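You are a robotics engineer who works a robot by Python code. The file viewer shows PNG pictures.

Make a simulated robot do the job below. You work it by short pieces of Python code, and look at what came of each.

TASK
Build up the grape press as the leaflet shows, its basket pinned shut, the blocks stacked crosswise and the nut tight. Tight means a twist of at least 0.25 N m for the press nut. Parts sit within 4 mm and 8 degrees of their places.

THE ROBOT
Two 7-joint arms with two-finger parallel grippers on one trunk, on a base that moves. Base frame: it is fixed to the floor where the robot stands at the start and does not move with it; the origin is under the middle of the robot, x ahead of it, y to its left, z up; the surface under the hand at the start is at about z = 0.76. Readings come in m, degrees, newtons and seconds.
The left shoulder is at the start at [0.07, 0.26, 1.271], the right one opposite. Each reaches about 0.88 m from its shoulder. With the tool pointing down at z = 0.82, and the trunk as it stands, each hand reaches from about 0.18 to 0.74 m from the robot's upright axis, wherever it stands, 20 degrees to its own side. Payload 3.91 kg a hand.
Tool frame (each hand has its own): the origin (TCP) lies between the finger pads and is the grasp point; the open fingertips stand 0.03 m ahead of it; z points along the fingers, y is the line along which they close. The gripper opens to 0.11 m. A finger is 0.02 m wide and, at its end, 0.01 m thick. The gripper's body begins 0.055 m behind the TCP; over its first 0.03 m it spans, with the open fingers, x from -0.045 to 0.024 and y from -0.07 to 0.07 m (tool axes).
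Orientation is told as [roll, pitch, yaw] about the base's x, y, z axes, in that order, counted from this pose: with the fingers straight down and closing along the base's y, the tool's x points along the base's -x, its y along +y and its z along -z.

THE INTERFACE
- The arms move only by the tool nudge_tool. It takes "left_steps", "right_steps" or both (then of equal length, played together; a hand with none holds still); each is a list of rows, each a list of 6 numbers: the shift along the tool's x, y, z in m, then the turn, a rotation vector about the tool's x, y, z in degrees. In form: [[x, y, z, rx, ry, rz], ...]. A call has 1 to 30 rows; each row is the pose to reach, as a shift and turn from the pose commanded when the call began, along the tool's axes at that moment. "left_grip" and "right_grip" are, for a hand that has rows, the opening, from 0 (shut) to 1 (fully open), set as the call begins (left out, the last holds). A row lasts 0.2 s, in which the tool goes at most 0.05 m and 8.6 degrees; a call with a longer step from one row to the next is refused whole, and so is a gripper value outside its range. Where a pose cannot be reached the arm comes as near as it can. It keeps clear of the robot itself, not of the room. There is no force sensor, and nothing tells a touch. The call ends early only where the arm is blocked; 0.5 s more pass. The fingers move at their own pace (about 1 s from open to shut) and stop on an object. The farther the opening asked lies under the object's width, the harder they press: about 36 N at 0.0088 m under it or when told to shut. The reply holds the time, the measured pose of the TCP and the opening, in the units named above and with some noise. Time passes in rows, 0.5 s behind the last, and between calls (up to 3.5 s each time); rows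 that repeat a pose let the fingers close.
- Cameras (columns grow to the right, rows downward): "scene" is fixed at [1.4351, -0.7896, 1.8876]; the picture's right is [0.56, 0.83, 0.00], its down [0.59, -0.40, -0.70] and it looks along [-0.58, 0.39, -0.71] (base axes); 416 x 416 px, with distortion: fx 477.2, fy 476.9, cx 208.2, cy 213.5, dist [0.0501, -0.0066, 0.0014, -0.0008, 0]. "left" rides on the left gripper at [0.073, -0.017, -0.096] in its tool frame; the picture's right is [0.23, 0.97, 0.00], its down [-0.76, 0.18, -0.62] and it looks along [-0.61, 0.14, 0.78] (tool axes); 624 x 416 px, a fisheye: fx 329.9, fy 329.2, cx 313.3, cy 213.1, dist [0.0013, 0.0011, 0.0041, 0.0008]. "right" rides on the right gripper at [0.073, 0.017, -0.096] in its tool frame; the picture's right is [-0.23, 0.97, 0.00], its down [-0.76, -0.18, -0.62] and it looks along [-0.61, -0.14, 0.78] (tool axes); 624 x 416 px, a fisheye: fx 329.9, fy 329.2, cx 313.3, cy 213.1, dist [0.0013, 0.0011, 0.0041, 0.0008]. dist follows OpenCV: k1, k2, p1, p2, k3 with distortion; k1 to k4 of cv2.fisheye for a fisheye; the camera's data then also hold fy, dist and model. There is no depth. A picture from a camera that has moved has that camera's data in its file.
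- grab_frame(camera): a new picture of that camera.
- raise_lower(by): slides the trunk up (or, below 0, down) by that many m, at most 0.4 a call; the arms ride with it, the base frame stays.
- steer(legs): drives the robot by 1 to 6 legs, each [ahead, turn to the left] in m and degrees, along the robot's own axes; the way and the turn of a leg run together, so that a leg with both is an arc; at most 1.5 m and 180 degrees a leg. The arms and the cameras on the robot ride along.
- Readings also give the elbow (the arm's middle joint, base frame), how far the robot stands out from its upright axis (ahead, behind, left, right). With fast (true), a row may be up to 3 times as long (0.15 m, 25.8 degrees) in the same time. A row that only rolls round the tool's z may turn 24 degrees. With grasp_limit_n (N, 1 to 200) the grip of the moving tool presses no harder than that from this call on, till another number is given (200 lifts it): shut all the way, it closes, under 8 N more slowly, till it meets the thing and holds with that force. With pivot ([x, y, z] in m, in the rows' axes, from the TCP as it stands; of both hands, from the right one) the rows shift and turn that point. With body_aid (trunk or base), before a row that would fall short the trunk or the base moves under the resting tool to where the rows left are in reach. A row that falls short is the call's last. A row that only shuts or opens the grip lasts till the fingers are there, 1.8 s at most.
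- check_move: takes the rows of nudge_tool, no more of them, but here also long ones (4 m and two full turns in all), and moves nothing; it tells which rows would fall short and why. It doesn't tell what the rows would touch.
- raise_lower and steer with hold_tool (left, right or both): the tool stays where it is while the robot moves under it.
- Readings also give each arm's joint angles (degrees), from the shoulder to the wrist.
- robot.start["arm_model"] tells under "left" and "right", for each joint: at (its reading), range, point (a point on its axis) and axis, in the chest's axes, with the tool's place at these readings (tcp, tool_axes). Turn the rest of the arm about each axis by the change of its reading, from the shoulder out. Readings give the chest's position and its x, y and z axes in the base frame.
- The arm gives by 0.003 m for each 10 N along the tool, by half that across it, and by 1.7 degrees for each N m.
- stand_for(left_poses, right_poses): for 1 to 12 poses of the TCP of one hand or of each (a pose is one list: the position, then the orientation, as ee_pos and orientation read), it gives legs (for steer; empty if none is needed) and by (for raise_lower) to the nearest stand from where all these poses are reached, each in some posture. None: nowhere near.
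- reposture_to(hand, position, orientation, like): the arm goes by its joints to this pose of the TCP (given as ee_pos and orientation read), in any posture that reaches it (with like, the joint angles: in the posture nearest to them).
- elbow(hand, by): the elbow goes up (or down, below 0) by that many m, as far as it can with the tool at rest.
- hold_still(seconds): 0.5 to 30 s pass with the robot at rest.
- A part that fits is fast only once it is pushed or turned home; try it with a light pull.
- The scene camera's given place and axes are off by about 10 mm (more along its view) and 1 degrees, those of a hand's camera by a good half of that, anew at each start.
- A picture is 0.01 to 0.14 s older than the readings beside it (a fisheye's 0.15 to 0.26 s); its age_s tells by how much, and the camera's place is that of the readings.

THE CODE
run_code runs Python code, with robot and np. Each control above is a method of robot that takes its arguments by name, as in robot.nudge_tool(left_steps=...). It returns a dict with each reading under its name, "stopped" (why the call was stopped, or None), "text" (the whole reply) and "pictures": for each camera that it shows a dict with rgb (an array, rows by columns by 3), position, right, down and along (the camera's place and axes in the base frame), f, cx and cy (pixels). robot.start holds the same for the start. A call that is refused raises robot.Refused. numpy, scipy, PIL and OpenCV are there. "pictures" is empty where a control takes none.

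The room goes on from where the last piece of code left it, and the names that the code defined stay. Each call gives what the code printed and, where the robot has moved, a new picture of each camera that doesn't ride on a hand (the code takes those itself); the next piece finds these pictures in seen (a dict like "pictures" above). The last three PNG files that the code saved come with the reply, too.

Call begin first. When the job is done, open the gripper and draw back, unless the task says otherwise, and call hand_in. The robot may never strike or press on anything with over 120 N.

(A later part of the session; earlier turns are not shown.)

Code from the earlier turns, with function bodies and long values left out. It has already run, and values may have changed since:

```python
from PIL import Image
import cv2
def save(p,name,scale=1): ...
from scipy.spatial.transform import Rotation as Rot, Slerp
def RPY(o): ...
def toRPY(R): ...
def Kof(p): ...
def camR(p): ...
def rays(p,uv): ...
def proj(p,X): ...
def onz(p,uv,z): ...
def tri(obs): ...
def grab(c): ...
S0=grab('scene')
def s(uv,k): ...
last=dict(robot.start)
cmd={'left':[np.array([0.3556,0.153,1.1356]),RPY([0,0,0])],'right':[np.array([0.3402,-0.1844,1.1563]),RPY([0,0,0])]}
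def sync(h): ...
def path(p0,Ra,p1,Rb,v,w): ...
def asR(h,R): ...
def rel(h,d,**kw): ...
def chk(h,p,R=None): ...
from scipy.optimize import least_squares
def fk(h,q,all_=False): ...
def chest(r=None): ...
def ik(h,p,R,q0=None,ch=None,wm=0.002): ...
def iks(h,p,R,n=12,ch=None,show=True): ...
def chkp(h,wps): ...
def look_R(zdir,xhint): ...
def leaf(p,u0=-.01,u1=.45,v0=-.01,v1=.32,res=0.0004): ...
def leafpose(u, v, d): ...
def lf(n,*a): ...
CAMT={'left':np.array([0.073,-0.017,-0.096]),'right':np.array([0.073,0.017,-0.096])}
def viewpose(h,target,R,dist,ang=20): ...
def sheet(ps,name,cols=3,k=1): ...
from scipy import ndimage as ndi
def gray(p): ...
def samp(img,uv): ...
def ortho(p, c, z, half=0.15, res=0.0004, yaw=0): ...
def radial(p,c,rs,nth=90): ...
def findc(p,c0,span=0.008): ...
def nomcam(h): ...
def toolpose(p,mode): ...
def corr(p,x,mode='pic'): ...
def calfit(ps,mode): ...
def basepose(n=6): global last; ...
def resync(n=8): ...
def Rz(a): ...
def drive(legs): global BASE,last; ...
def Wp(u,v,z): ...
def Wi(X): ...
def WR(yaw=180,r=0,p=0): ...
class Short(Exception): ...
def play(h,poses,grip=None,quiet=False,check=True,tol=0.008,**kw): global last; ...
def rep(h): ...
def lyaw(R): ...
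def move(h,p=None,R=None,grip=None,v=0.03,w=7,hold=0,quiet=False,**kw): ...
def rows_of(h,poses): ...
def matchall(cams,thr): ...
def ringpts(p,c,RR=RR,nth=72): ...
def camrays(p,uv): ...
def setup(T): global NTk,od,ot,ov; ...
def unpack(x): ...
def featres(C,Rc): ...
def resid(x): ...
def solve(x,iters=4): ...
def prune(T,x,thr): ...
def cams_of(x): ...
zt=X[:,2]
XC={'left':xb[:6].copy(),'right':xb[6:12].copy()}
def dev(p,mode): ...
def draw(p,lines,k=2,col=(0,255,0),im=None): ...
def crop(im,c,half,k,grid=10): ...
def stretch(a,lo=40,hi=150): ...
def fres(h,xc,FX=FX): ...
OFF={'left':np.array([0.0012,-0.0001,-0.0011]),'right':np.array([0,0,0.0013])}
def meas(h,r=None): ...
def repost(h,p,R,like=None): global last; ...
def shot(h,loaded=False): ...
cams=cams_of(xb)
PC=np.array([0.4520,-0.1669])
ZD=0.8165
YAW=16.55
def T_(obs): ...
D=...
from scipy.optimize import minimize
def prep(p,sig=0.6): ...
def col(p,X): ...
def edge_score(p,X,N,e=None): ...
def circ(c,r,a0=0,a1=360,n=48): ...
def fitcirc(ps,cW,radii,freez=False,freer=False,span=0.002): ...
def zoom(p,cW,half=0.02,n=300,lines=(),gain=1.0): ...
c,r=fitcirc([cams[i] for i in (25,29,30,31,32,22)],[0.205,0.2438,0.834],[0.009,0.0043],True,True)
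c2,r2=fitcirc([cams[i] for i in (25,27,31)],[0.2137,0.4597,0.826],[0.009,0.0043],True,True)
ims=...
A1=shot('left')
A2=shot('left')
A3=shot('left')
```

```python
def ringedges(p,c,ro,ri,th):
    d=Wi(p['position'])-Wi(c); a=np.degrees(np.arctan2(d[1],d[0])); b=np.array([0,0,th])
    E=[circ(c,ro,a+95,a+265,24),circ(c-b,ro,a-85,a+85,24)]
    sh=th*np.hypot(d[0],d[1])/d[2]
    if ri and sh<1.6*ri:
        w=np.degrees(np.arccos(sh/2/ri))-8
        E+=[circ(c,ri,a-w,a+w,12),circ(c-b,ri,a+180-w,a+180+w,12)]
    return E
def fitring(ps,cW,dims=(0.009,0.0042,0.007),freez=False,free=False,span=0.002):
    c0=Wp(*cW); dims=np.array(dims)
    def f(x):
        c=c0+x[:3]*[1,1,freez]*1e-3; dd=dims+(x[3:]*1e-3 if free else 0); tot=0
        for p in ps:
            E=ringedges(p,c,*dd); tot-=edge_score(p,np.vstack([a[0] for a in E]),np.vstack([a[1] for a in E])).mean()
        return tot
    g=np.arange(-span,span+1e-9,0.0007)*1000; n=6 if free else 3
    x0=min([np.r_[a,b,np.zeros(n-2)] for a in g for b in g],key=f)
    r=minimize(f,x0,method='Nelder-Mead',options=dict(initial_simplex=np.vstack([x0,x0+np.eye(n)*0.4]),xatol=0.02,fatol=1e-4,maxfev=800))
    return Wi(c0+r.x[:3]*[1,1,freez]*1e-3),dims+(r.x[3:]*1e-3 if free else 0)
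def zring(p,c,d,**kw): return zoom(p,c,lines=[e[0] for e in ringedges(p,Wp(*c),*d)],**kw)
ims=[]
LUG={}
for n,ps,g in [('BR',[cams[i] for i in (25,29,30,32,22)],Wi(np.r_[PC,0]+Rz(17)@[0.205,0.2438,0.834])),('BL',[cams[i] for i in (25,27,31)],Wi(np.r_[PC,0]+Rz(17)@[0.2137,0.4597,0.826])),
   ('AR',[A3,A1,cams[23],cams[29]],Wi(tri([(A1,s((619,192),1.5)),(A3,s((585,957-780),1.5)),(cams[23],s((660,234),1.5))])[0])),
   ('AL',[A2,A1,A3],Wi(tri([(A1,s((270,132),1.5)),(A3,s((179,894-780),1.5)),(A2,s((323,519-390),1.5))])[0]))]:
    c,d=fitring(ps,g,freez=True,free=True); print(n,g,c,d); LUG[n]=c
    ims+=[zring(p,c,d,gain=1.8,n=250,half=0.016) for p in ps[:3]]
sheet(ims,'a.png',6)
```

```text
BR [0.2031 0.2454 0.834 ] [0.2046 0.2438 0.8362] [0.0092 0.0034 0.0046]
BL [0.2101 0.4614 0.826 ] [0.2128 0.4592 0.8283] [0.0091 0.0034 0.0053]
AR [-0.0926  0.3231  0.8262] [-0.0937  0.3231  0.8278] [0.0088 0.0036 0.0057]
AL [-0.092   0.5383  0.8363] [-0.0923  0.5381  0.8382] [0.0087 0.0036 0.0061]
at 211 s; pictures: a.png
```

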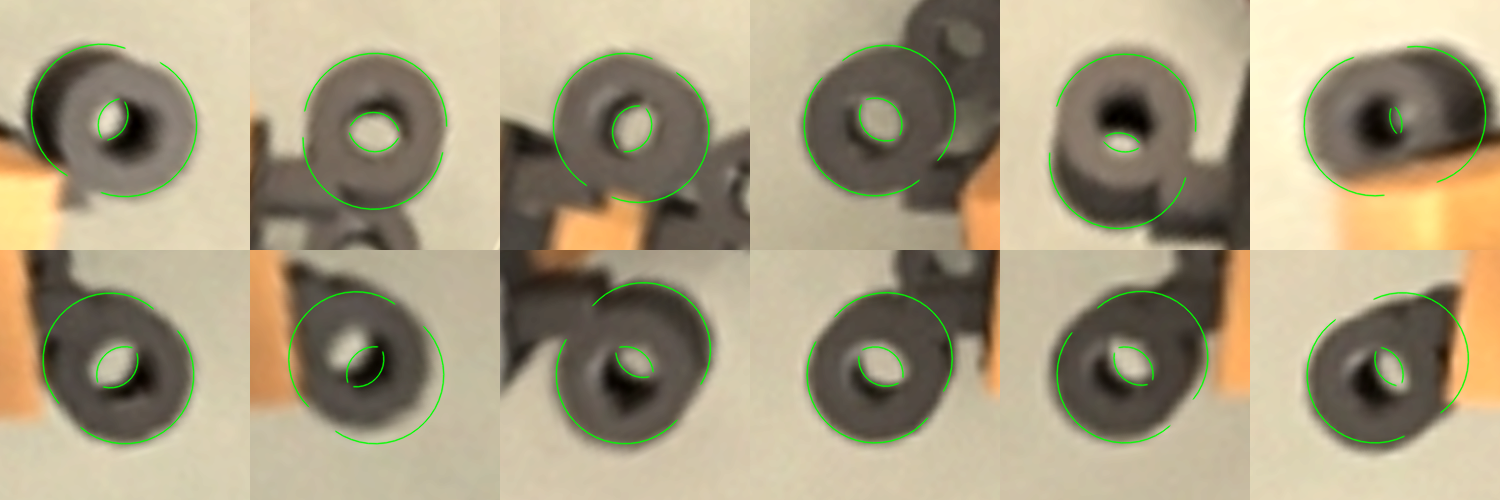

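```python
def shot(h,loaded=False):
    raw=grab(h); p=dict(raw); p['h']=h; p['cmd']=(cmd[h][0].copy(),cmd[h][1].copy()); p['meas']=meas(h); p['raw']=raw
    tp,Rp=toolpose(p,'pic'); tm,Rm=p['meas']; tc,Rc=p['cmd']; tp=tp+OFF[h]+[0.0004,0.001,0.0003]
    rp=Rot.from_matrix(Rp@Rc.T).as_rotvec(); rm=Rot.from_matrix(Rm@Rc.T).as_rotvec()
    if loaded: t=0.7*tm+0.3*tp; R=Rot.from_rotvec(0.5*rp+0.5*rm).as_matrix()@Rc
    else: t=tc+0.4*(tm-tc)+0.2*(tp-tc); R=Rot.from_rotvec(0.42*rp+0.3*rm).as_matrix()@Rc
    p['tool']=(t,R); x=XC[h]
    p['position']=t+R@(CAMT[h]+x[:3]); p['right'],p['down'],p['along']=(R@nomcam(h)@Rot.from_rotvec(x[3:]).as_matrix()).T
    p['w']=last[h+'_gripper_width']
    return p
def grip(h,g,n=1,**kw): return play(h,[tuple(cmd[h])]*n,g,check=False,**kw)
def rW(h,du=0,dv=0,dz=0,**kw): return move(h,cmd[h][0]+Rz(YAW)@np.array([du,dv,dz]),**kw)
cA=np.array([-0.0926,0.4308]); aA=-0.2
gA=cA+0.086*np.array([np.cos(np.radians(aA)),np.sin(np.radians(aA))])
move('left',Wp(*gA,0.96),WR(270+aA),grip=0.38)
move('left',Wp(*gA,0.895),hold=2); p=shot('left')
def arc(c,r,a0,a1,z,n=40): return circ(Wp(c[0],c[1],z),r,a0,a1,n)[0]
im=draw(p,[arc(cA,0.080,-90,90,0.85),arc(cA,0.092,-90,90,0.85),[Wp(*gA,0.85)]]); Image.fromarray(im[:600]).save('a.png')
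```

```text
left W [-0.0063  0.4304  0.9597] w 0.0416 | err(W) mm [ 0.3 -0.1 -0.3] deg [-0.2  0.2 -0.1] | q [104.2, 59.4, -124.7, 122.8, -67.2, -5.5, 59.0] 
left W [-0.0068  0.4303  0.8943] w 0.0416 | err(W) mm [-0.2 -0.2 -0.7] deg [-0.1  0.4 -0.3] | q [92.4, 57.7, -123.2, 116.4, -61.0, -11.9, 53.9]
at 215 s; pictures: scene, a.png
```

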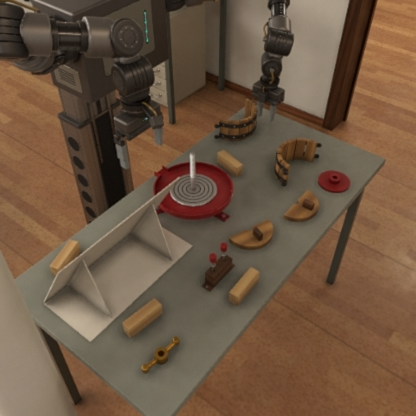

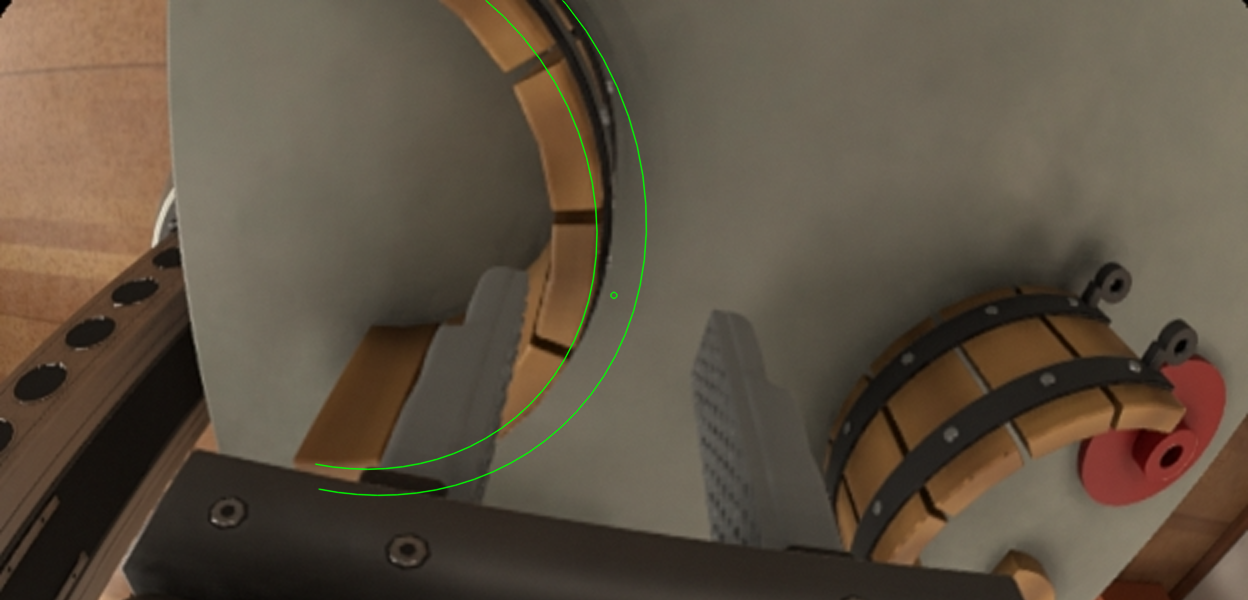

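```python
cB=np.array([0.2087,0.3515]); aB=-2.18
p=shot('left')
im=draw(p,[arc(cA,0.080,-90,90,0.85),arc(cA,0.092,-90,90,0.85),arc(cB,0.080,88,268,0.85),arc(cB,0.092,88,268,0.85)])
im2=draw(A1,[arc(cA,0.080,-90,90,0.85),arc(cA,0.092,-90,90,0.85)])
im3=draw(cams[27],[arc(cA,0.080,-90,90,0.85),arc(cA,0.092,-90,90,0.85),arc(cB,0.080,88,268,0.85),arc(cB,0.092,88,268,0.85)])
Image.fromarray(np.vstack([im[:550],im2[:350],im3[:500]])).save('a.png')
S1=grab('scene'); sheet([crop(S0,(260,140),60,5),crop(S1,(260,140),60,5)],'b.png',2)
```

```text
at 215 s; pictures: a.png, b.png
```

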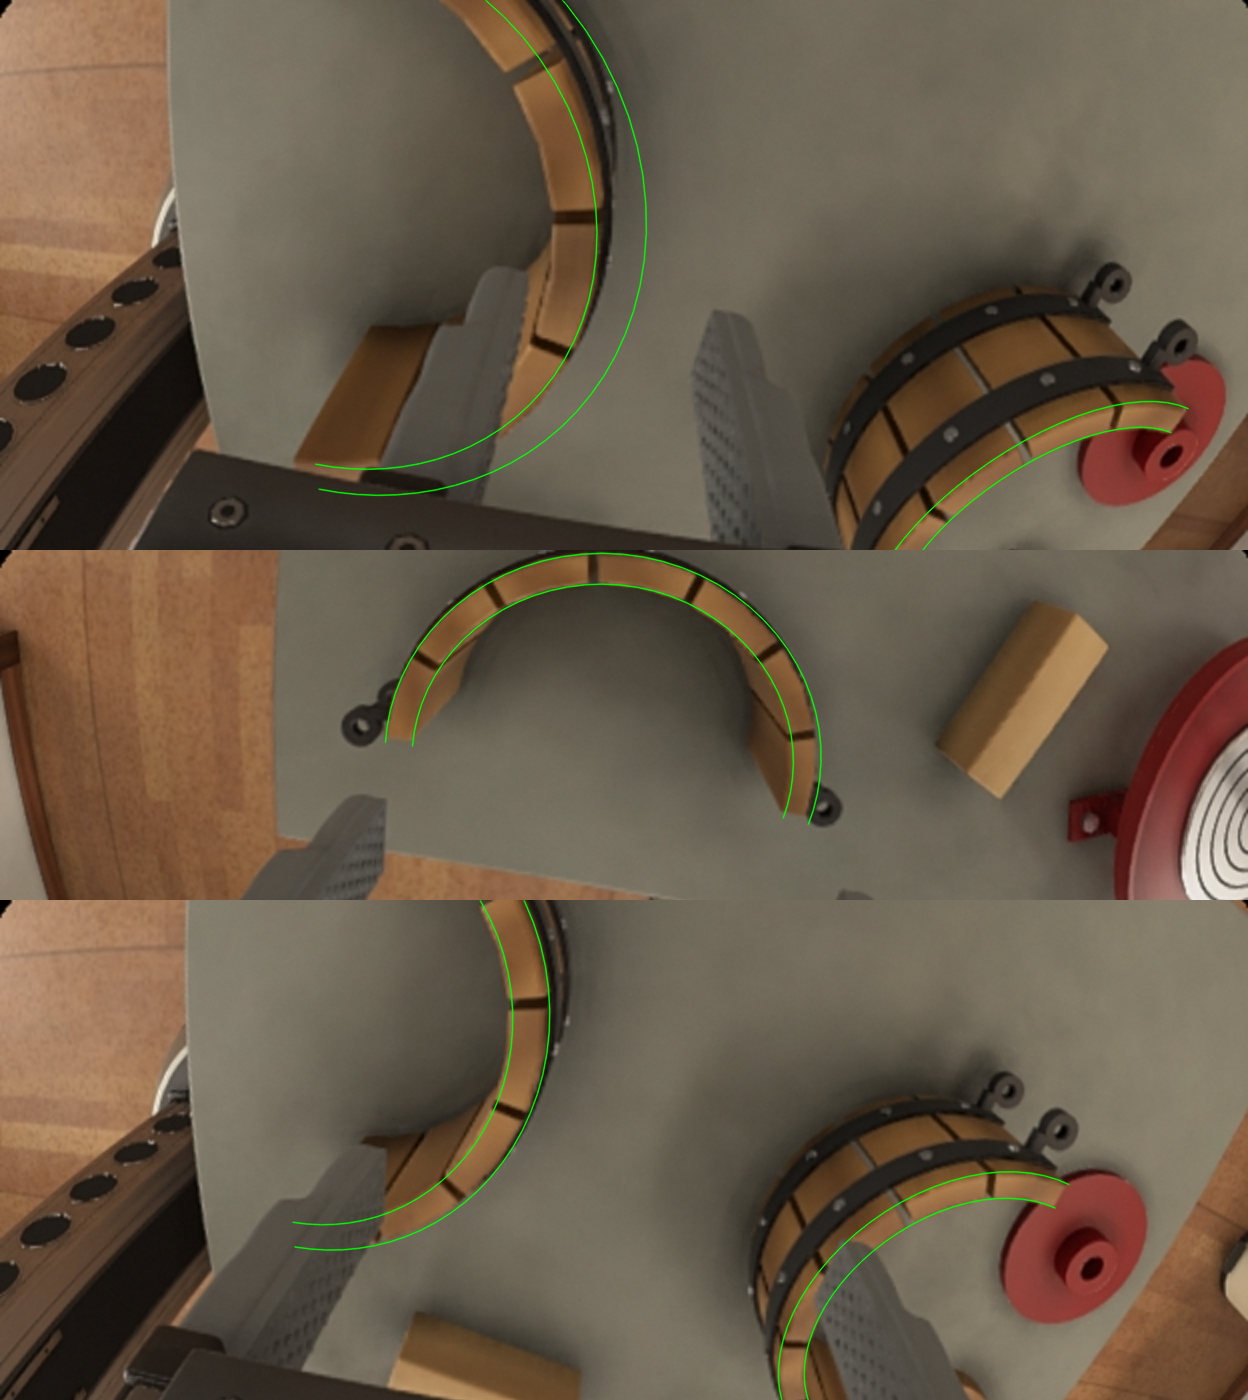

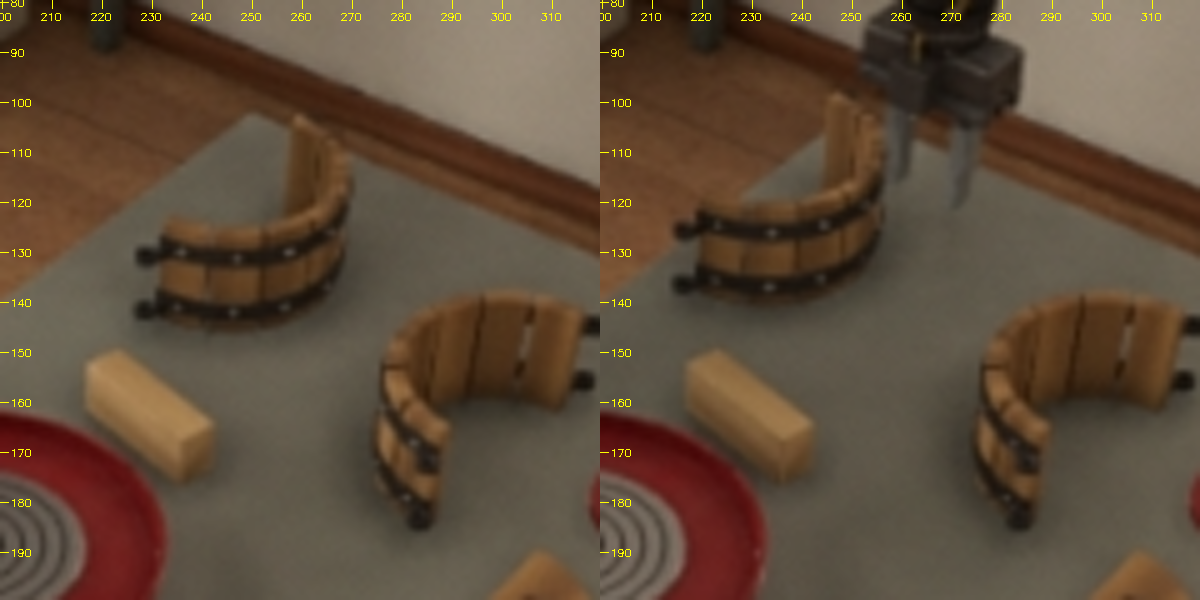

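```python
print(Wi(onz(S0,[(228.5,130.5),(228.5,141.5)],0.825)),Wi(onz(S1,[(216.5,125.5)],0.825)))
print(Wi(onz(p,s([(553,213),(555,226),(533,340),(515,85),(296,462)],2),0.85)))
move('left',Wp(*gA,0.99)); move('left',Wp(-0.07,0.43,1.0),WR(180),hold=2); A4=shot('left')
im=draw(A4,[arc(cA,0.080,-90,90,0.85),arc(cA,0.092,-90,90,0.85)]); Image.fromarray(im[:600]).save('a.png')
```

```text
[[-0.1078  0.3177  0.825 ]
 [-0.0666  0.2638  0.825 ]] [[-0.1626  0.3144  0.825 ]]
[[-0.0255  0.4496  0.85  ]
 [-0.0244  0.4463  0.85  ]
 [-0.025   0.4127  0.85  ]
 [-0.0393  0.4793  0.85  ]
 [-0.0998  0.3498  0.85  ]]
left W [-0.0059  0.4309  0.9891] w 0.0416 | err(W) mm [ 0.7  0.4 -0.9] deg [-0.2  0.3 -0.3] | q [107.3, 60.6, -120.7, 124.9, -72.5, -1.6, 60.6] 
left W [-0.0712  0.4301  1.0006] w 0.0416 | err(W) mm [-1.2  0.1  0.6] deg [-0.1 -0.2 -0.1] | q [108.5, 67.2, -120.0, 138.9, -76.1, -5.0, -21.6]
at 220 s; pictures: scene, a.png
```

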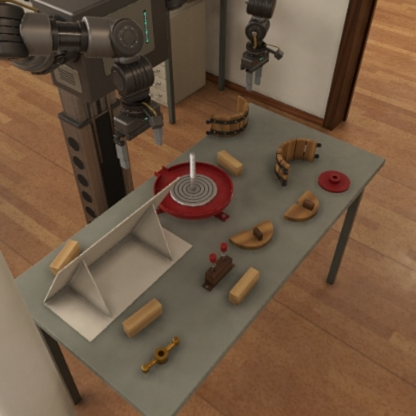

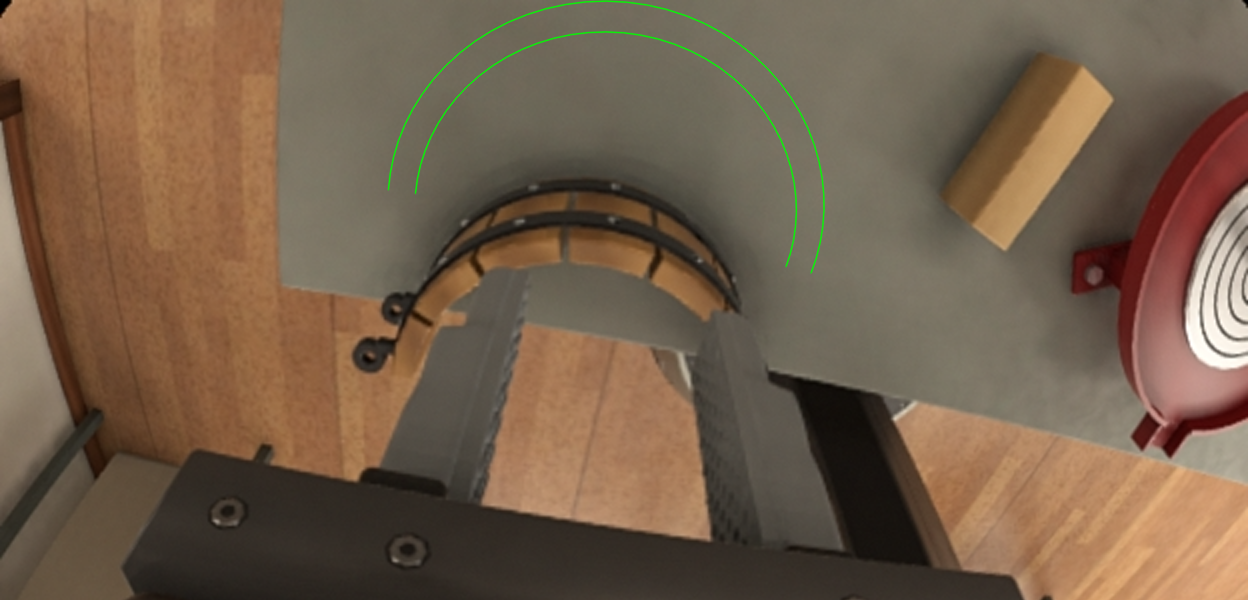

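```python
last=robot.hold_still(seconds=1.0); A5=shot('left')
print(np.abs(A5['rgb'][80:200,170:380].astype(int)-A4['rgb'][80:200,170:380]).mean())
print(Wi(onz(A5,s([(370,355)],2),0.838)),Wi(onz(A5,s([(565,262),(652,279),(483,277)],2),0.85)))
for t,y in [((-0.13,0.45,0.95),180),((-0.16,0.46,0.93),180),((-0.12,0.425,0.848),270),((-0.12,0.425,0.92),270),((-0.13,0.40,0.93),180)]:
    q,e,m=ik('left',Wp(*t),WR(y)); print(t,np.round(q),round(e,4),round(m))
```

```text
8.308452380952382
[[-0.1867  0.5327  0.838 ]] [[-0.1127  0.4434  0.85  ]
 [-0.1126  0.4055  0.85  ]
 [-0.1267  0.4774  0.85  ]]
(-0.13, 0.45, 0.95) [  95.   76. -118.  142.  -74.  -17.  -28.] 0.0001 2
(-0.16, 0.46, 0.93) [  81.   81. -108.  143.  -74.  -22.  -32.] 0.0001 1
(-0.12, 0.425, 0.848) [  65.   68. -105.  129.  -64.  -30.   55.] 0.0 15
(-0.12, 0.425, 0.92) [  88.   69. -118.  139.  -70.  -23.   66.] 0.0 5
(-0.13, 0.4, 0.93) [  98.   61. -132.  144.  -64.  -25.  -15.] 0.0002 0
at 221 s; pictures: scene
```

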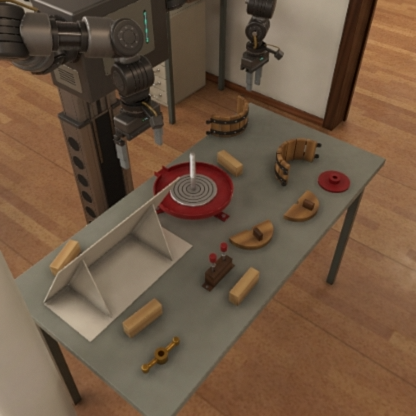

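```python
move('left',Wp(-0.12,0.45,0.96),WR(180),grip=1.0,hold=3); A6=shot('left')
move('left',Wp(-0.12,0.43,0.94),WR(180),hold=2); A7=shot('left')
cA=np.array([-0.192,0.4245])
Image.fromarray(np.vstack([draw(p,[arc(cA,0.080,-90,90,0.85),arc(cA,0.092,-90,90,0.85)])[:480] for p in (A5,A6,A7)])).save('a.png')
```

```text
left W [-0.1195  0.4492  0.9577] w 0.11 | err(W) mm [ 0.5 -0.8 -2.3] deg [ 0.  -0.1  0. ] | q [101.6, 74.6, -122.7, 141.8, -73.8, -14.9, -26.6] 
left W [-0.12    0.432   0.9401] w 0.11 | err(W) mm [-0.   2.   0.1] deg [ 0.  -0.1  0. ] | q [99.5, 69.6, -126.5, 141.8, -69.4, -19.3, -23.2]
at 223 s; pictures: scene, a.png
```

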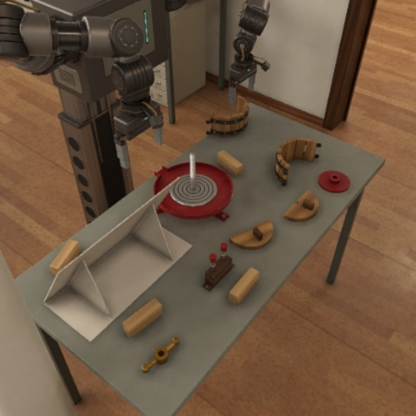

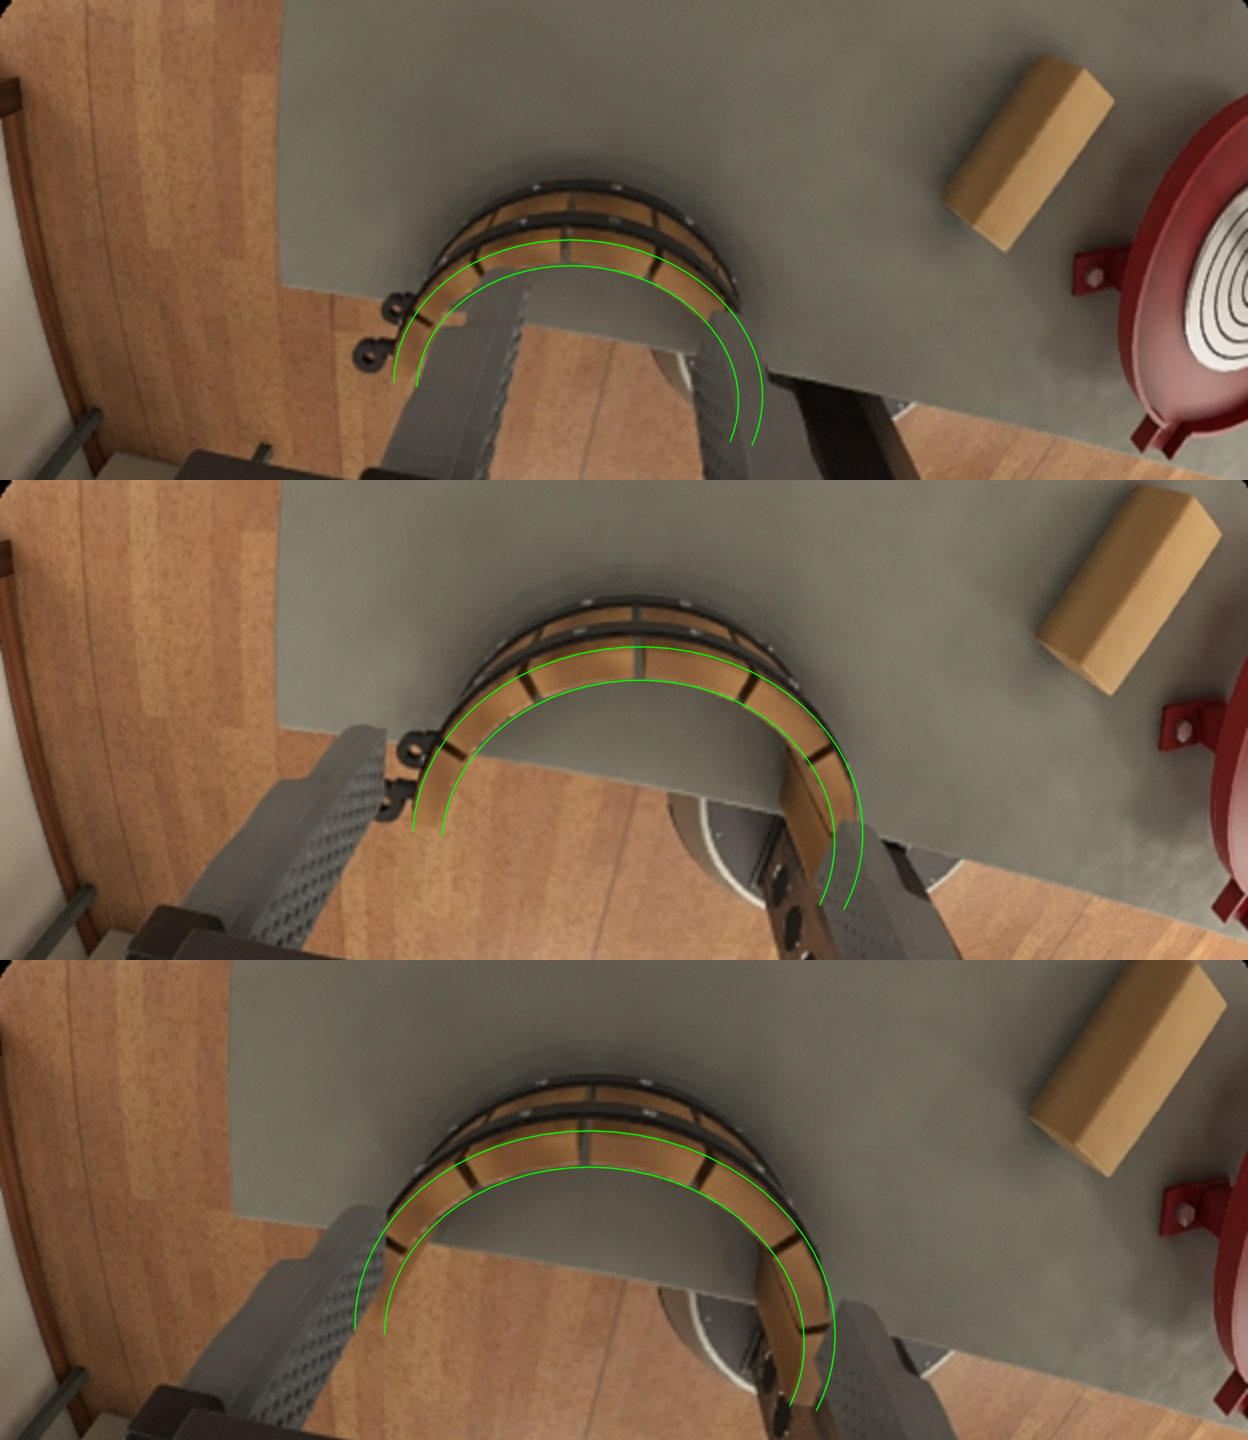

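```python
def fithalf(ps,c,a,z=0.85,gaps=(0,1,2,3,4,5),freez=False,ex=True):
    ga=(np.arange(6)-2.5)*180/7; ga=ga[list(gaps)]
    rr=np.linspace(0.082,0.090,5)
    def pts(x,off):
        an=np.radians(a+x[2]+ga); d=np.stack([np.cos(an),np.sin(an)],1); t=np.stack([-np.sin(an),np.cos(an)],1)
        P=c+x[:2]*1e-3+d[:,None]*rr[None,:,None]+t[:,None]*off
        P=P.reshape(-1,2); return np.r_[PC,0]+np.c_[P,np.full(len(P),z+x[3]*1e-3*freez)]@Rz(YAW).T
    def f(x):
        tot=0
        for p in ps:
            b=lambda o:col(p,pts(x,o))[:,0]
            tot+=np.sqrt(np.maximum(np.minimum(b(0.003),b(-0.003))-(b(0.0006)+b(-0.0006))/2,0)+0.05).mean()
            if ex:
                X,N=circ(Wp(*(c+x[:2]*1e-3),z+x[3]*1e-3*freez),0.080,a+x[2]+ga.min()-5,a+x[2]+ga.max()+5,40); tot+=0.7*edge_score(p,X,N).mean()
        return -tot
    g=np.arange(-3,3.1,1.0)
    x0=min([np.array([i,j,k,0]) for i in g for j in g for k in (-2,-1,0,1,2)],key=f)
    r=minimize(f,x0,method='Nelder-Mead',options=dict(initial_simplex=np.vstack([x0,x0+np.eye(4)*0.5]),xatol=0.02,fatol=1e-4))
    return c+r.x[:2]*1e-3,a+r.x[2],z+r.x[3]*1e-3*freez
def halflines(c,a,z=0.85):
    L=[arc(c,0.080,a-88,a+88,z),arc(c,0.092,a-88,a+88,z)]
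    for g in (np.arange(6)-2.5)*180/7: L.append(np.array([arc(c,0.076,a+g,a+g,z,1)[0],arc(c,0.096,a+g,a+g,z,1)[0]]))
    return L
for ps in ([A6],[A7],[A6,A7]): r=fithalf(ps,cA,0); print(r)
print('check B',fithalf([cams[25],cams[29]],cB,180+aB),fithalf([cams[25],cams[29],cams[27]],cB,180+aB,freez=True))
cA,aA,_=r
gA=cA+0.086*np.array([np.cos(np.radians(aA)),np.sin(np.radians(aA))])
move('left',Wp(*gA,0.93),WR(270+aA),grip=0.42)
move('left',Wp(*gA,0.895),hold=3); p=shot('left'); print(fithalf([p],cA,aA,gaps=(2,3,4)))
Image.fromarray(draw(p,halflines(cA,aA))[:600]).save('a.png')
```

```text
(array([-0.1922,  0.4259]), np.float64(-0.6808576282090484), np.float64(0.85))
(array([-0.1916,  0.4255]), np.float64(-0.5218899419256177), np.float64(0.85))
(array([-0.1919,  0.4257]), np.float64(-0.5633048813544878), np.float64(0.85))
check B (array([0.2085, 0.351 ]), np.float64(177.62229611166757), np.float64(0.85)) (array([0.2086, 0.3511]), np.float64(177.70953769361986), np.float64(0.8500242223598647))
left W [-0.1055  0.4246  0.9295] w 0.0466 | err(W) mm [ 0.4 -0.3 -0.5] deg [0. 0. 0.] | q [95.7, 66.7, -124.9, 138.5, -67.7, -20.2, 65.8] 
left W [-0.1048  0.4244  0.8937] w 0.0466 | err(W) mm [ 1.1 -0.4 -1.3] deg [ 0.1 -0.  -0.1] | q [87.1, 66.1, -122.1, 134.0, -64.3, -24.3, 61.1] 
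(array([-0.1906,  0.4261]), np.float64(0.1369562686451815), np.float64(0.85))
at 227 s; pictures: scene, a.png
```

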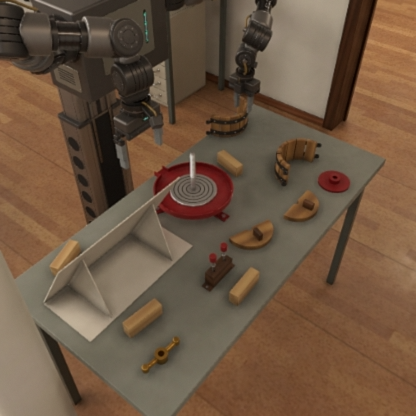

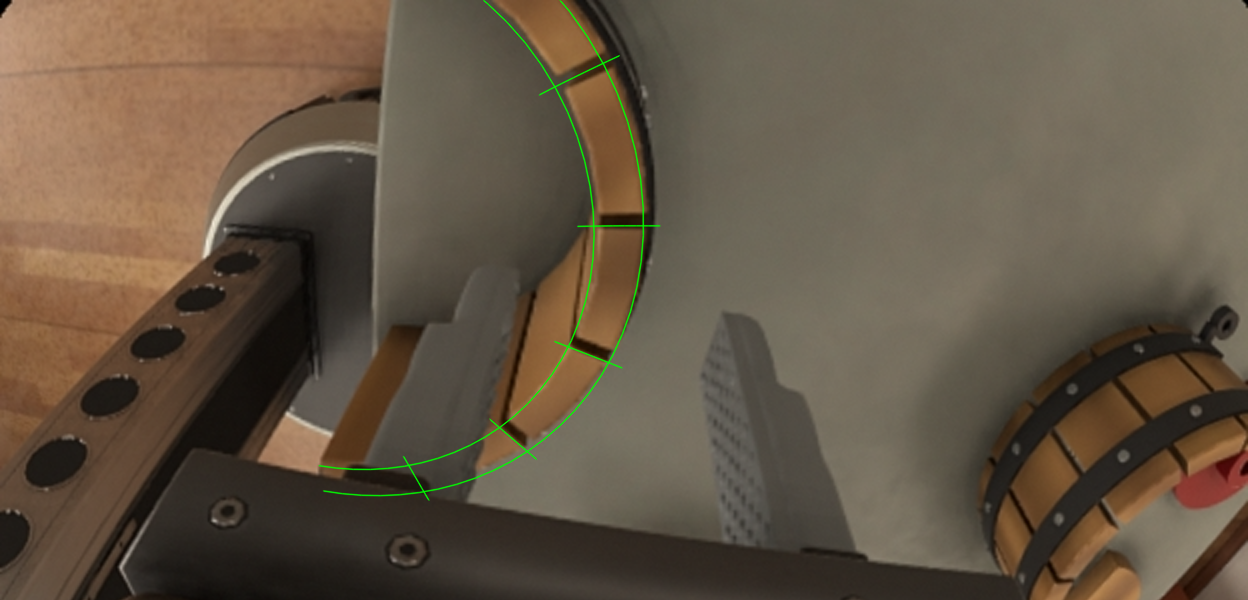

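```python
move('left',Wp(-0.1045,0.4258,0.848),WR(270-0.3),v=0.015,hold=1)
grip('left',0.0,2,grasp_limit_n=40); G0=shot('left')
rW('left',0.0,0,0.03,v=0.01); rW('left',0.06,0,0.05,hold=2); G1=shot('left')
sheet([G0['rgb'][:300],G1['rgb'][:300]],'a.png',1,2)
```

```text
left W [-0.1047  0.4255  0.8479] w 0.0466 | err(W) mm [-0.2 -0.3 -0.1] deg [0.  0.1 0.1] | q [78.8, 64.2, -122.3, 127.1, -56.8, -28.2, 54.9] 
left W [-0.1052  0.4255  0.848 ] w 0.0119 | err(W) mm [-0.7 -0.3  0. ] deg [-0.1  0.1  0.1] | q [78.8, 64.3, -122.2, 127.1, -56.7, -28.2, 54.7] 
left W [-0.1032  0.4277  0.8795] w 0.0119 | err(W) mm [1.3 1.9 1.5] deg [-0.  -0.2  0.1] | q [83.3, 66.1, -120.9, 131.6, -62.3, -25.9, 58.9] 
left W [-0.0439  0.4254  0.9292] w 0.0119 | err(W) mm [ 0.6 -0.4  1.2] deg [-0.  -0.2  0.1] | q [94.8, 62.7, -119.0, 128.2, -68.8, -13.3, 61.5]
at 232 s; pictures: scene, a.png
```

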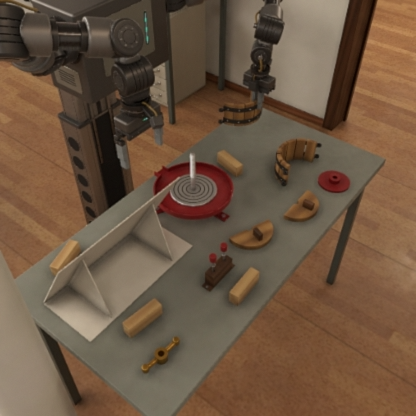

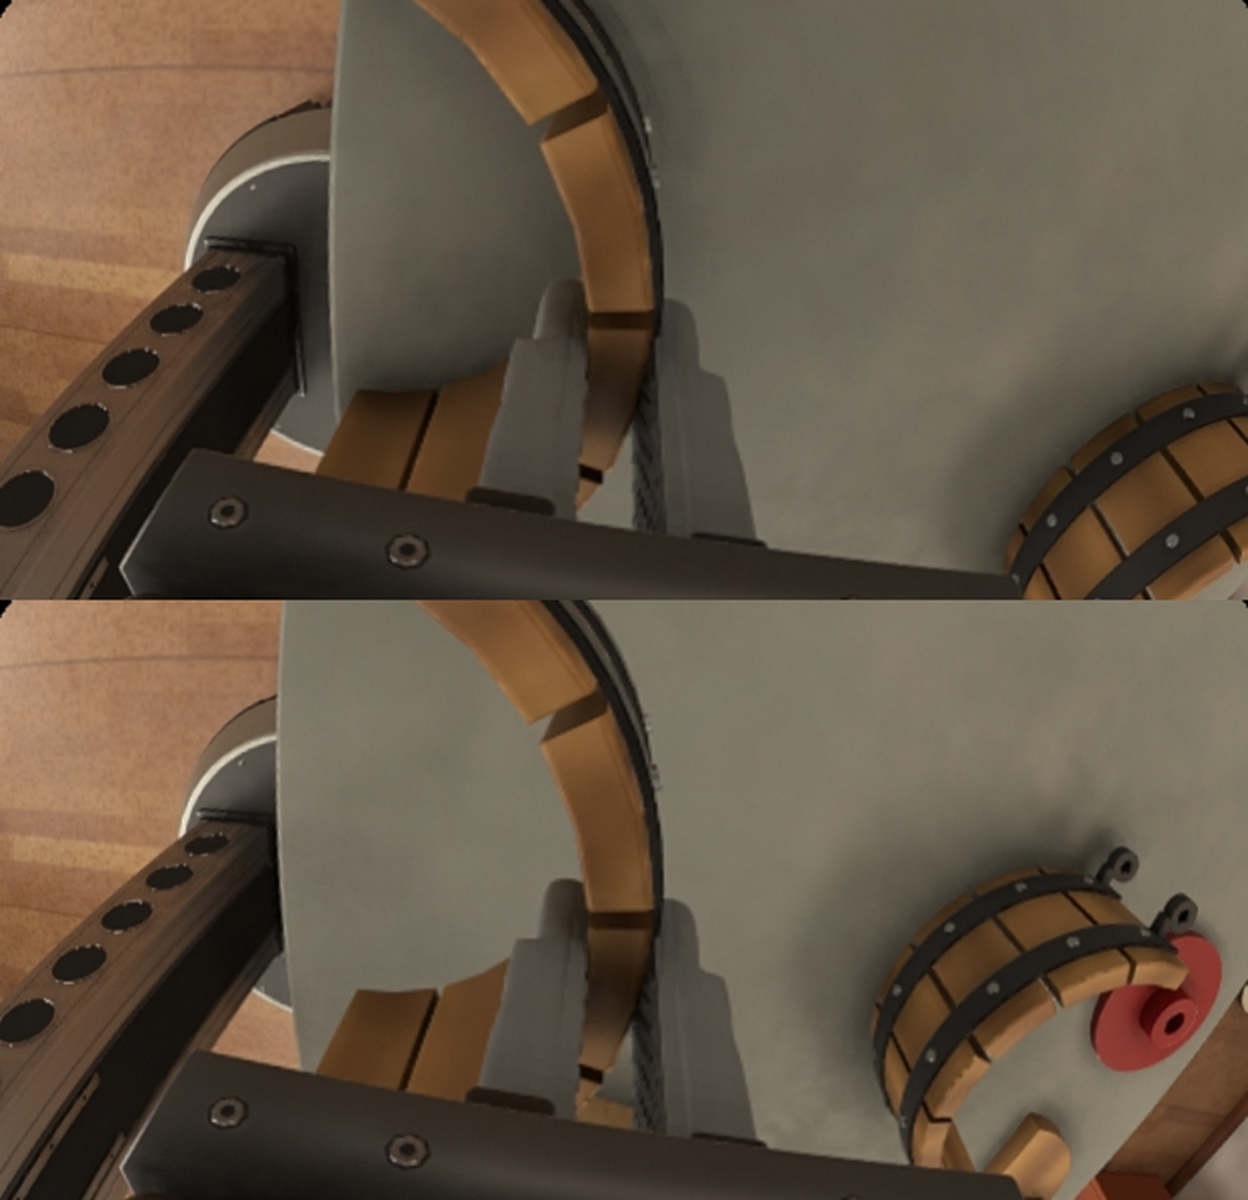

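```python
def fromortho(i,px,z=0.81,yaw=17.0):
    X=np.r_[PC,0]+Rz(yaw)@np.array([(400-px[1]%800)*0.0005,(400-px[0]%800)*0.0005,z]); return (cams[i],proj(cams[i],X)[0])
X,e=tri([fromortho(13,(196,405)),fromortho(18,(1386,242)),fromortho(35,(85,1146))]); print('spindle top',Wi(X),e); ZS=X[2]
X,e=tri([fromortho(13,(362,714)),fromortho(18,(1172,714))]); print('spout floor',Wi(X),e)
for z in (0.824,0.828,0.832):
    c,r=fitcirc([cams[i] for i in (12,16,17,35,37,40)],[0,0,z],[0.133],True,True,span=0.0005); print('rim',c,r)
c,r=fitcirc([cams[i] for i in (12,16,17,35,37,40)],[0,0,0.814],[0.077],True,True,span=0.0005); print('drain',c,r)
move('left',Wp(-0.03,0.40,1.09),WR(270),quiet=True)
move('left',Wp(0.10,0.0,1.09),quiet=True)
move('left',Wp(0.10,0.0,0.95),hold=2); G2=shot('left'); save(G2,'a.png',2)
```

```text
spindle top [0.0002 0.0004 0.9706] [0.0002, 0.0001, 0.0001]
spout floor [-0.1554  0.015   0.816 ] [0.001, 0.001]
rim [0.0005 0.0006 0.8192] [0.1325]
rim [-0.0006  0.0024  0.8232] [0.1304]
rim [-0.      0.0001  0.8241] [0.1284]
drain [-0.0005 -0.0001  0.8146] [0.0784]
left W [ 0.0992 -0.0015  0.9505] w 0.0119 | err(W) mm [-0.8 -1.5  0.5] deg [ 0.1 -0.2 -0.2] | q [99.2, -10.6, -120.2, 81.1, -59.7, 13.5, 92.0]
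at 239 s; pictures: scene, a.png
```

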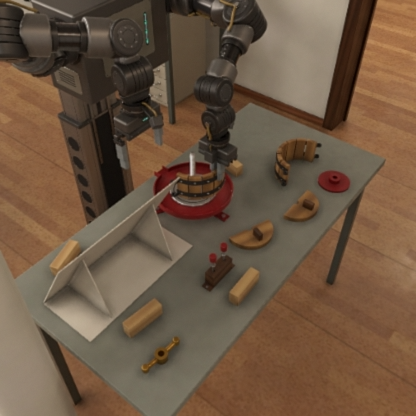

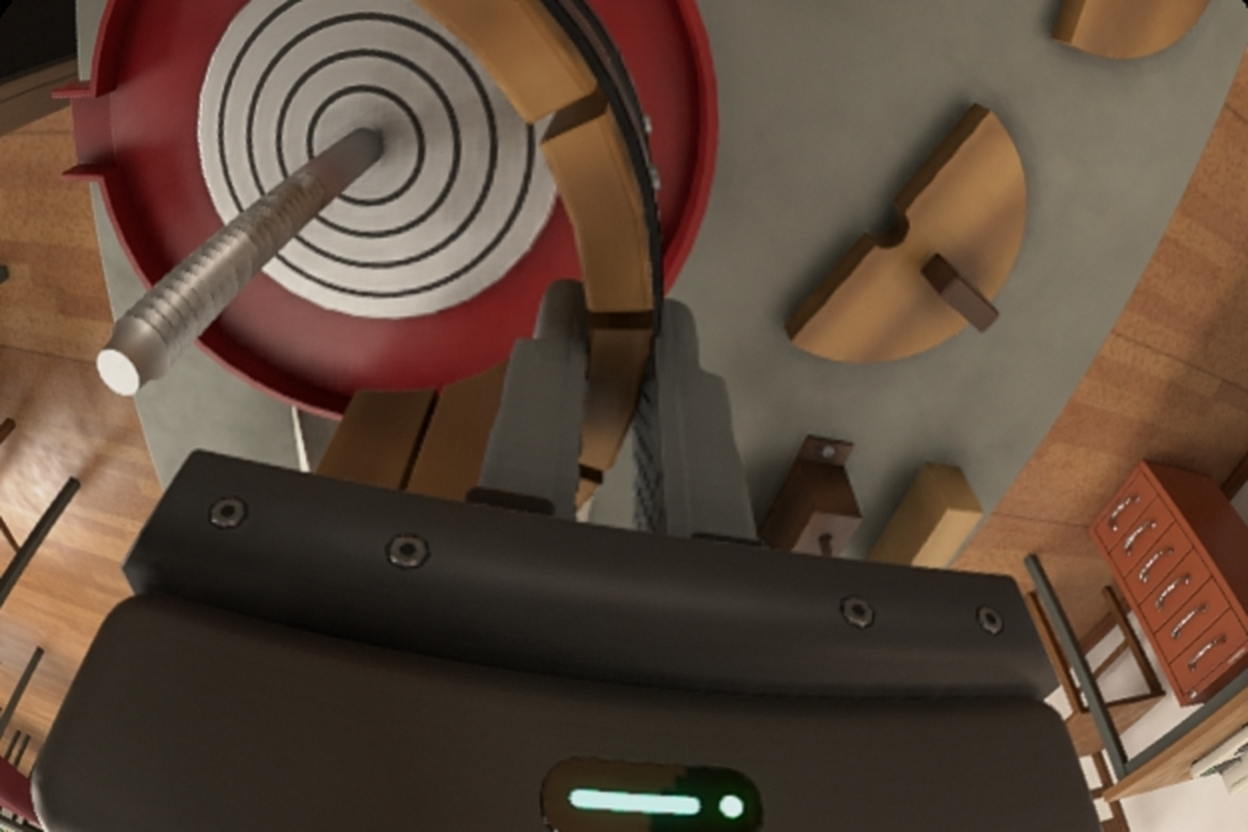

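```python
move('left',Wp(0.096,0.0,0.909),v=0.015,hold=2); G3=shot('left')
move('right',Wp(-0.09,-0.10,1.15),WR(60),quiet=True)
move('right',Wp(-0.085,-0.055,1.04),WR(35),hold=2); V1=shot('right')
zt=0.909+0.002
c0=np.array([0.010,0.0])
def halfall(c,a,zt):
    L=halflines(c,a,zt)+[arc(c,0.080,a-88,a+88,zt-0.09)]
    for sg,hs in ((1,(0.077,0.026)),(-1,(0.068,0.017))):
        for hh in hs:
            L.append(circ(Wp(*(c+0.1078*np.array([-np.sin(np.radians(a)),np.cos(np.radians(a))])*sg),zt-0.09+hh),0.009)[0])
        e=arc(c,0.080,a+sg*88.6,a+sg*88.6,zt,1)[0]; L.append(np.array([e,e-[0,0,0.09]]))
    return L
Image.fromarray(np.vstack([draw(G3,halfall(c0,0.0,zt))[:540],draw(V1,halfall(c0,0.0,zt))[:600]])).save('a.png')
```

```text
left W [ 0.095 -0.001  0.909] w 0.0119 | err(W) mm [-1. -1.  0.] deg [-0.  -0.2 -0.1] | q [94.5, -11.2, -122.3, 78.9, -58.1, 10.2, 90.8] 
Traceback (most recent call last):
  File "code47", line 3, in <module>
    move('right',Wp(-0.09,-0.10,1.15),WR(60),quiet=True)
    ~~~~^^^^^^^^^^^^^^^^^^^^^^^^^^^^^^^^^^^^^^^^^^^^^^^^
  File "code24", line 37, in move
    return play(h,ps,grip,quiet,**kw)
  File "code24", line 11, in play
    if 'every row is in reach' not in r['text']: raise Short(r['text'])
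                                                 ^^^^^^^^^^^^^^^^^^^^^^
Short: right hand would fall short: row 18 (row 18: joint 3, 4 at its end (1 is at the shoulder); short by 0.006 m and 3.0 degrees; the last pose is in reach with the trunk moved by -0.05 m; with body_aid the robot looks for a place from which the rows are in reach)
at 240 s; pictures: scene
```

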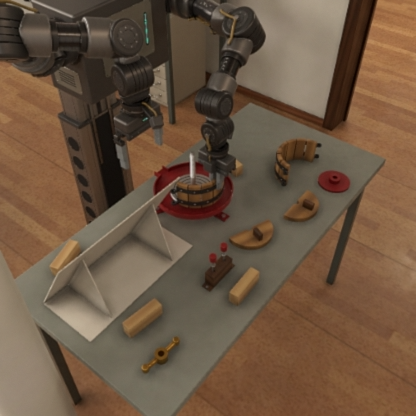

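```python
move('right',Wp(-0.03,-0.12,1.13),WR(100),quiet=True)
move('right',Wp(-0.07,-0.06,1.04),WR(45),hold=2); V1=shot('right')
zt=0.909+0.002
c0=np.array([0.010,0.0])
def halfall(c,a,zt):
    L=halflines(c,a,zt)+[arc(c,0.080,a-88,a+88,zt-0.09)]
    for sg,hs in ((1,(0.077,0.026)),(-1,(0.068,0.017))):
        for hh in hs:
            L.append(circ(Wp(*(c+0.1078*np.array([-np.sin(np.radians(a)),np.cos(np.radians(a))])*sg),zt-0.09+hh),0.009)[0])
        e=arc(c,0.080,a+sg*88.6,a+sg*88.6,zt,1)[0]; L.append(np.array([e,e-[0,0,0.09]]))
    return L
Image.fromarray(np.vstack([draw(G3,halfall(c0,0.0,zt))[:540],draw(V1,halfall(c0,0.0,zt))[:600]])).save('a.png')
```

```text
right W [-0.0705 -0.0611  1.0385] w 0.11 | err(W) mm [-0.5 -1.1 -1.5] deg [-0.  -0.   0.1] | q [118.9, 4.1, -120.1, 138.3, -50.9, 0.9, 172.4]
at 246 s; pictures: scene, a.png
```

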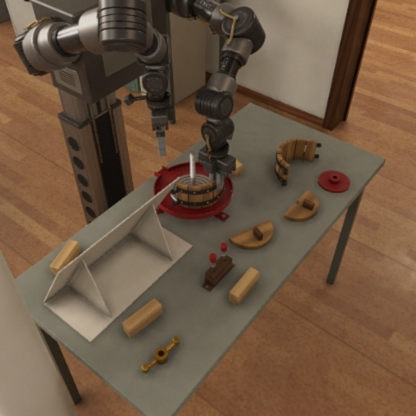

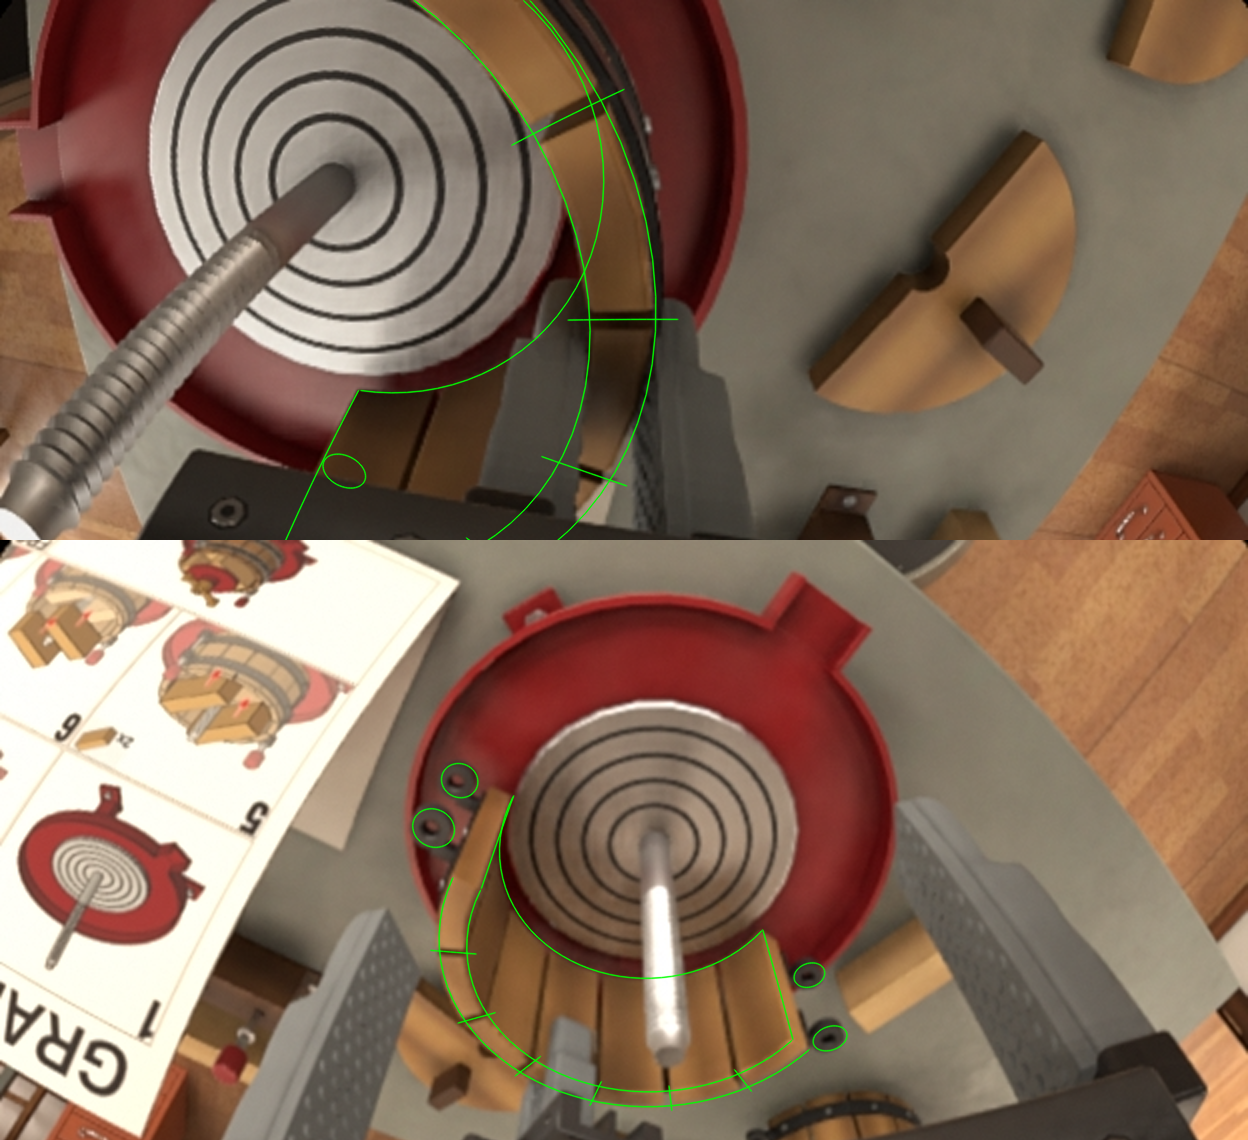

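```python
RR2=np.array([0.0234,0.0374,0.0514,0.0654])
def reg(p,verbose=False):
    rp=ringpts(p,np.r_[PC,ZD],RR2); k=rp[:,0].astype(int)
    def f(x):
        q=dict(p); q['position']=p['position']+x*1e-3
        return (np.linalg.norm(onz(q,rp[:,1:],ZD)[:,:2]-PC,axis=1)-RR2[k])*1000
    r=least_squares(f,np.zeros(3),loss='soft_l1',f_scale=0.1); q=dict(p); q['position']=p['position']+r.x*1e-3
    q['tool']=(p['tool'][0]+r.x*1e-3,p['tool'][1])
    if verbose: print('reg n',len(rp),'shift W',np.round(r.x@Rz(YAW),2),'med',np.median(abs(r.fun)).round(2),'tool',Wi(q['tool'][0]))
    return q
q=reg(V1,True); reg(G3,True)
print(fitring([q],[0.010,-0.1078,0.821+0.068],(0.009,0.0036,0.006))[0],fitring([q],[0.010,-0.1078,0.821+0.017],(0.009,0.0036,0.006))[0],fitring([q],[0.010,0.1078,0.821+0.077],(0.009,0.0036,0.006))[0])
for z in (0.904,0.902,0.900,0.898,0.896):
    move('left',Wp(0.096,0.0,z),v=0.005,hold=1); reg(shot('left'),True)
    if meas('left')[0][2]-z>0.003: break
```

```text
reg n 134 shift W [-1.46  2.12  0.15] med 0.06 tool [-0.0717 -0.0586  1.0395]
reg n 224 shift W [-0.4   1.16  1.54] med 0.05 tool [0.095  0.001  0.9105]
[ 0.0098 -0.1069  0.889 ] [ 0.0101 -0.1067  0.838 ] [0.0098 0.1095 0.898 ]
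left W [ 0.0958 -0.0005  0.9023] w 0.0119 | err(W) mm [-0.2 -0.5 -1.7] deg [ 0.1 -0.2 -0.2] | q [93.4, -11.5, -122.9, 77.9, -57.7, 9.8, 90.3] 
reg n 214 shift W [-0.64  1.16  1.16] med 0.06 tool [0.0953 0.0007 0.9045]
left W [0.0966 0.0003 0.9003] w 0.0119 | err(W) mm [ 0.6  0.3 -1.7] deg [ 0.1 -0.2 -0.2] | q [93.2, -11.5, -123.0, 77.7, -57.6, 9.8, 90.2] 
reg n 208 shift W [-0.57  0.94  1.9 ] med 0.06 tool [0.0956 0.001  0.9032]
left W [0.096  0.0014 0.9004] w 0.0119 | err(W) mm [-0.   1.4  0.4] deg [ 0.1 -0.2 -0.2] | q [93.1, -11.4, -123.1, 77.7, -57.5, 9.6, 90.1] 
reg n 174 shift W [-0.64  0.54  2.77] med 0.06 tool [0.0954 0.0013 0.903 ]
left W [ 0.0967 -0.      0.8981] w 0.0119 | err(W) mm [ 0.7 -0.   0.1] deg [ 0.1 -0.  -0.1] | q [92.8, -11.6, -123.2, 77.4, -57.4, 9.6, 90.0] 
reg n 170 shift W [-1.14  1.46  1.69] med 0.06 tool [0.0951 0.0013 0.8996]
left W [0.097  0.0002 0.8978] w 0.012 | err(W) mm [1.  0.2 1.8] deg [ 0.   0.  -0.1] | q [92.7, -11.6, -123.2, 77.1, -57.4, 9.7, 89.8] 
reg n 161 shift W [-1.24  1.05  2.27] med 0.06 tool [0.0952 0.001  0.8992]
at 249 s; pictures: scene
```

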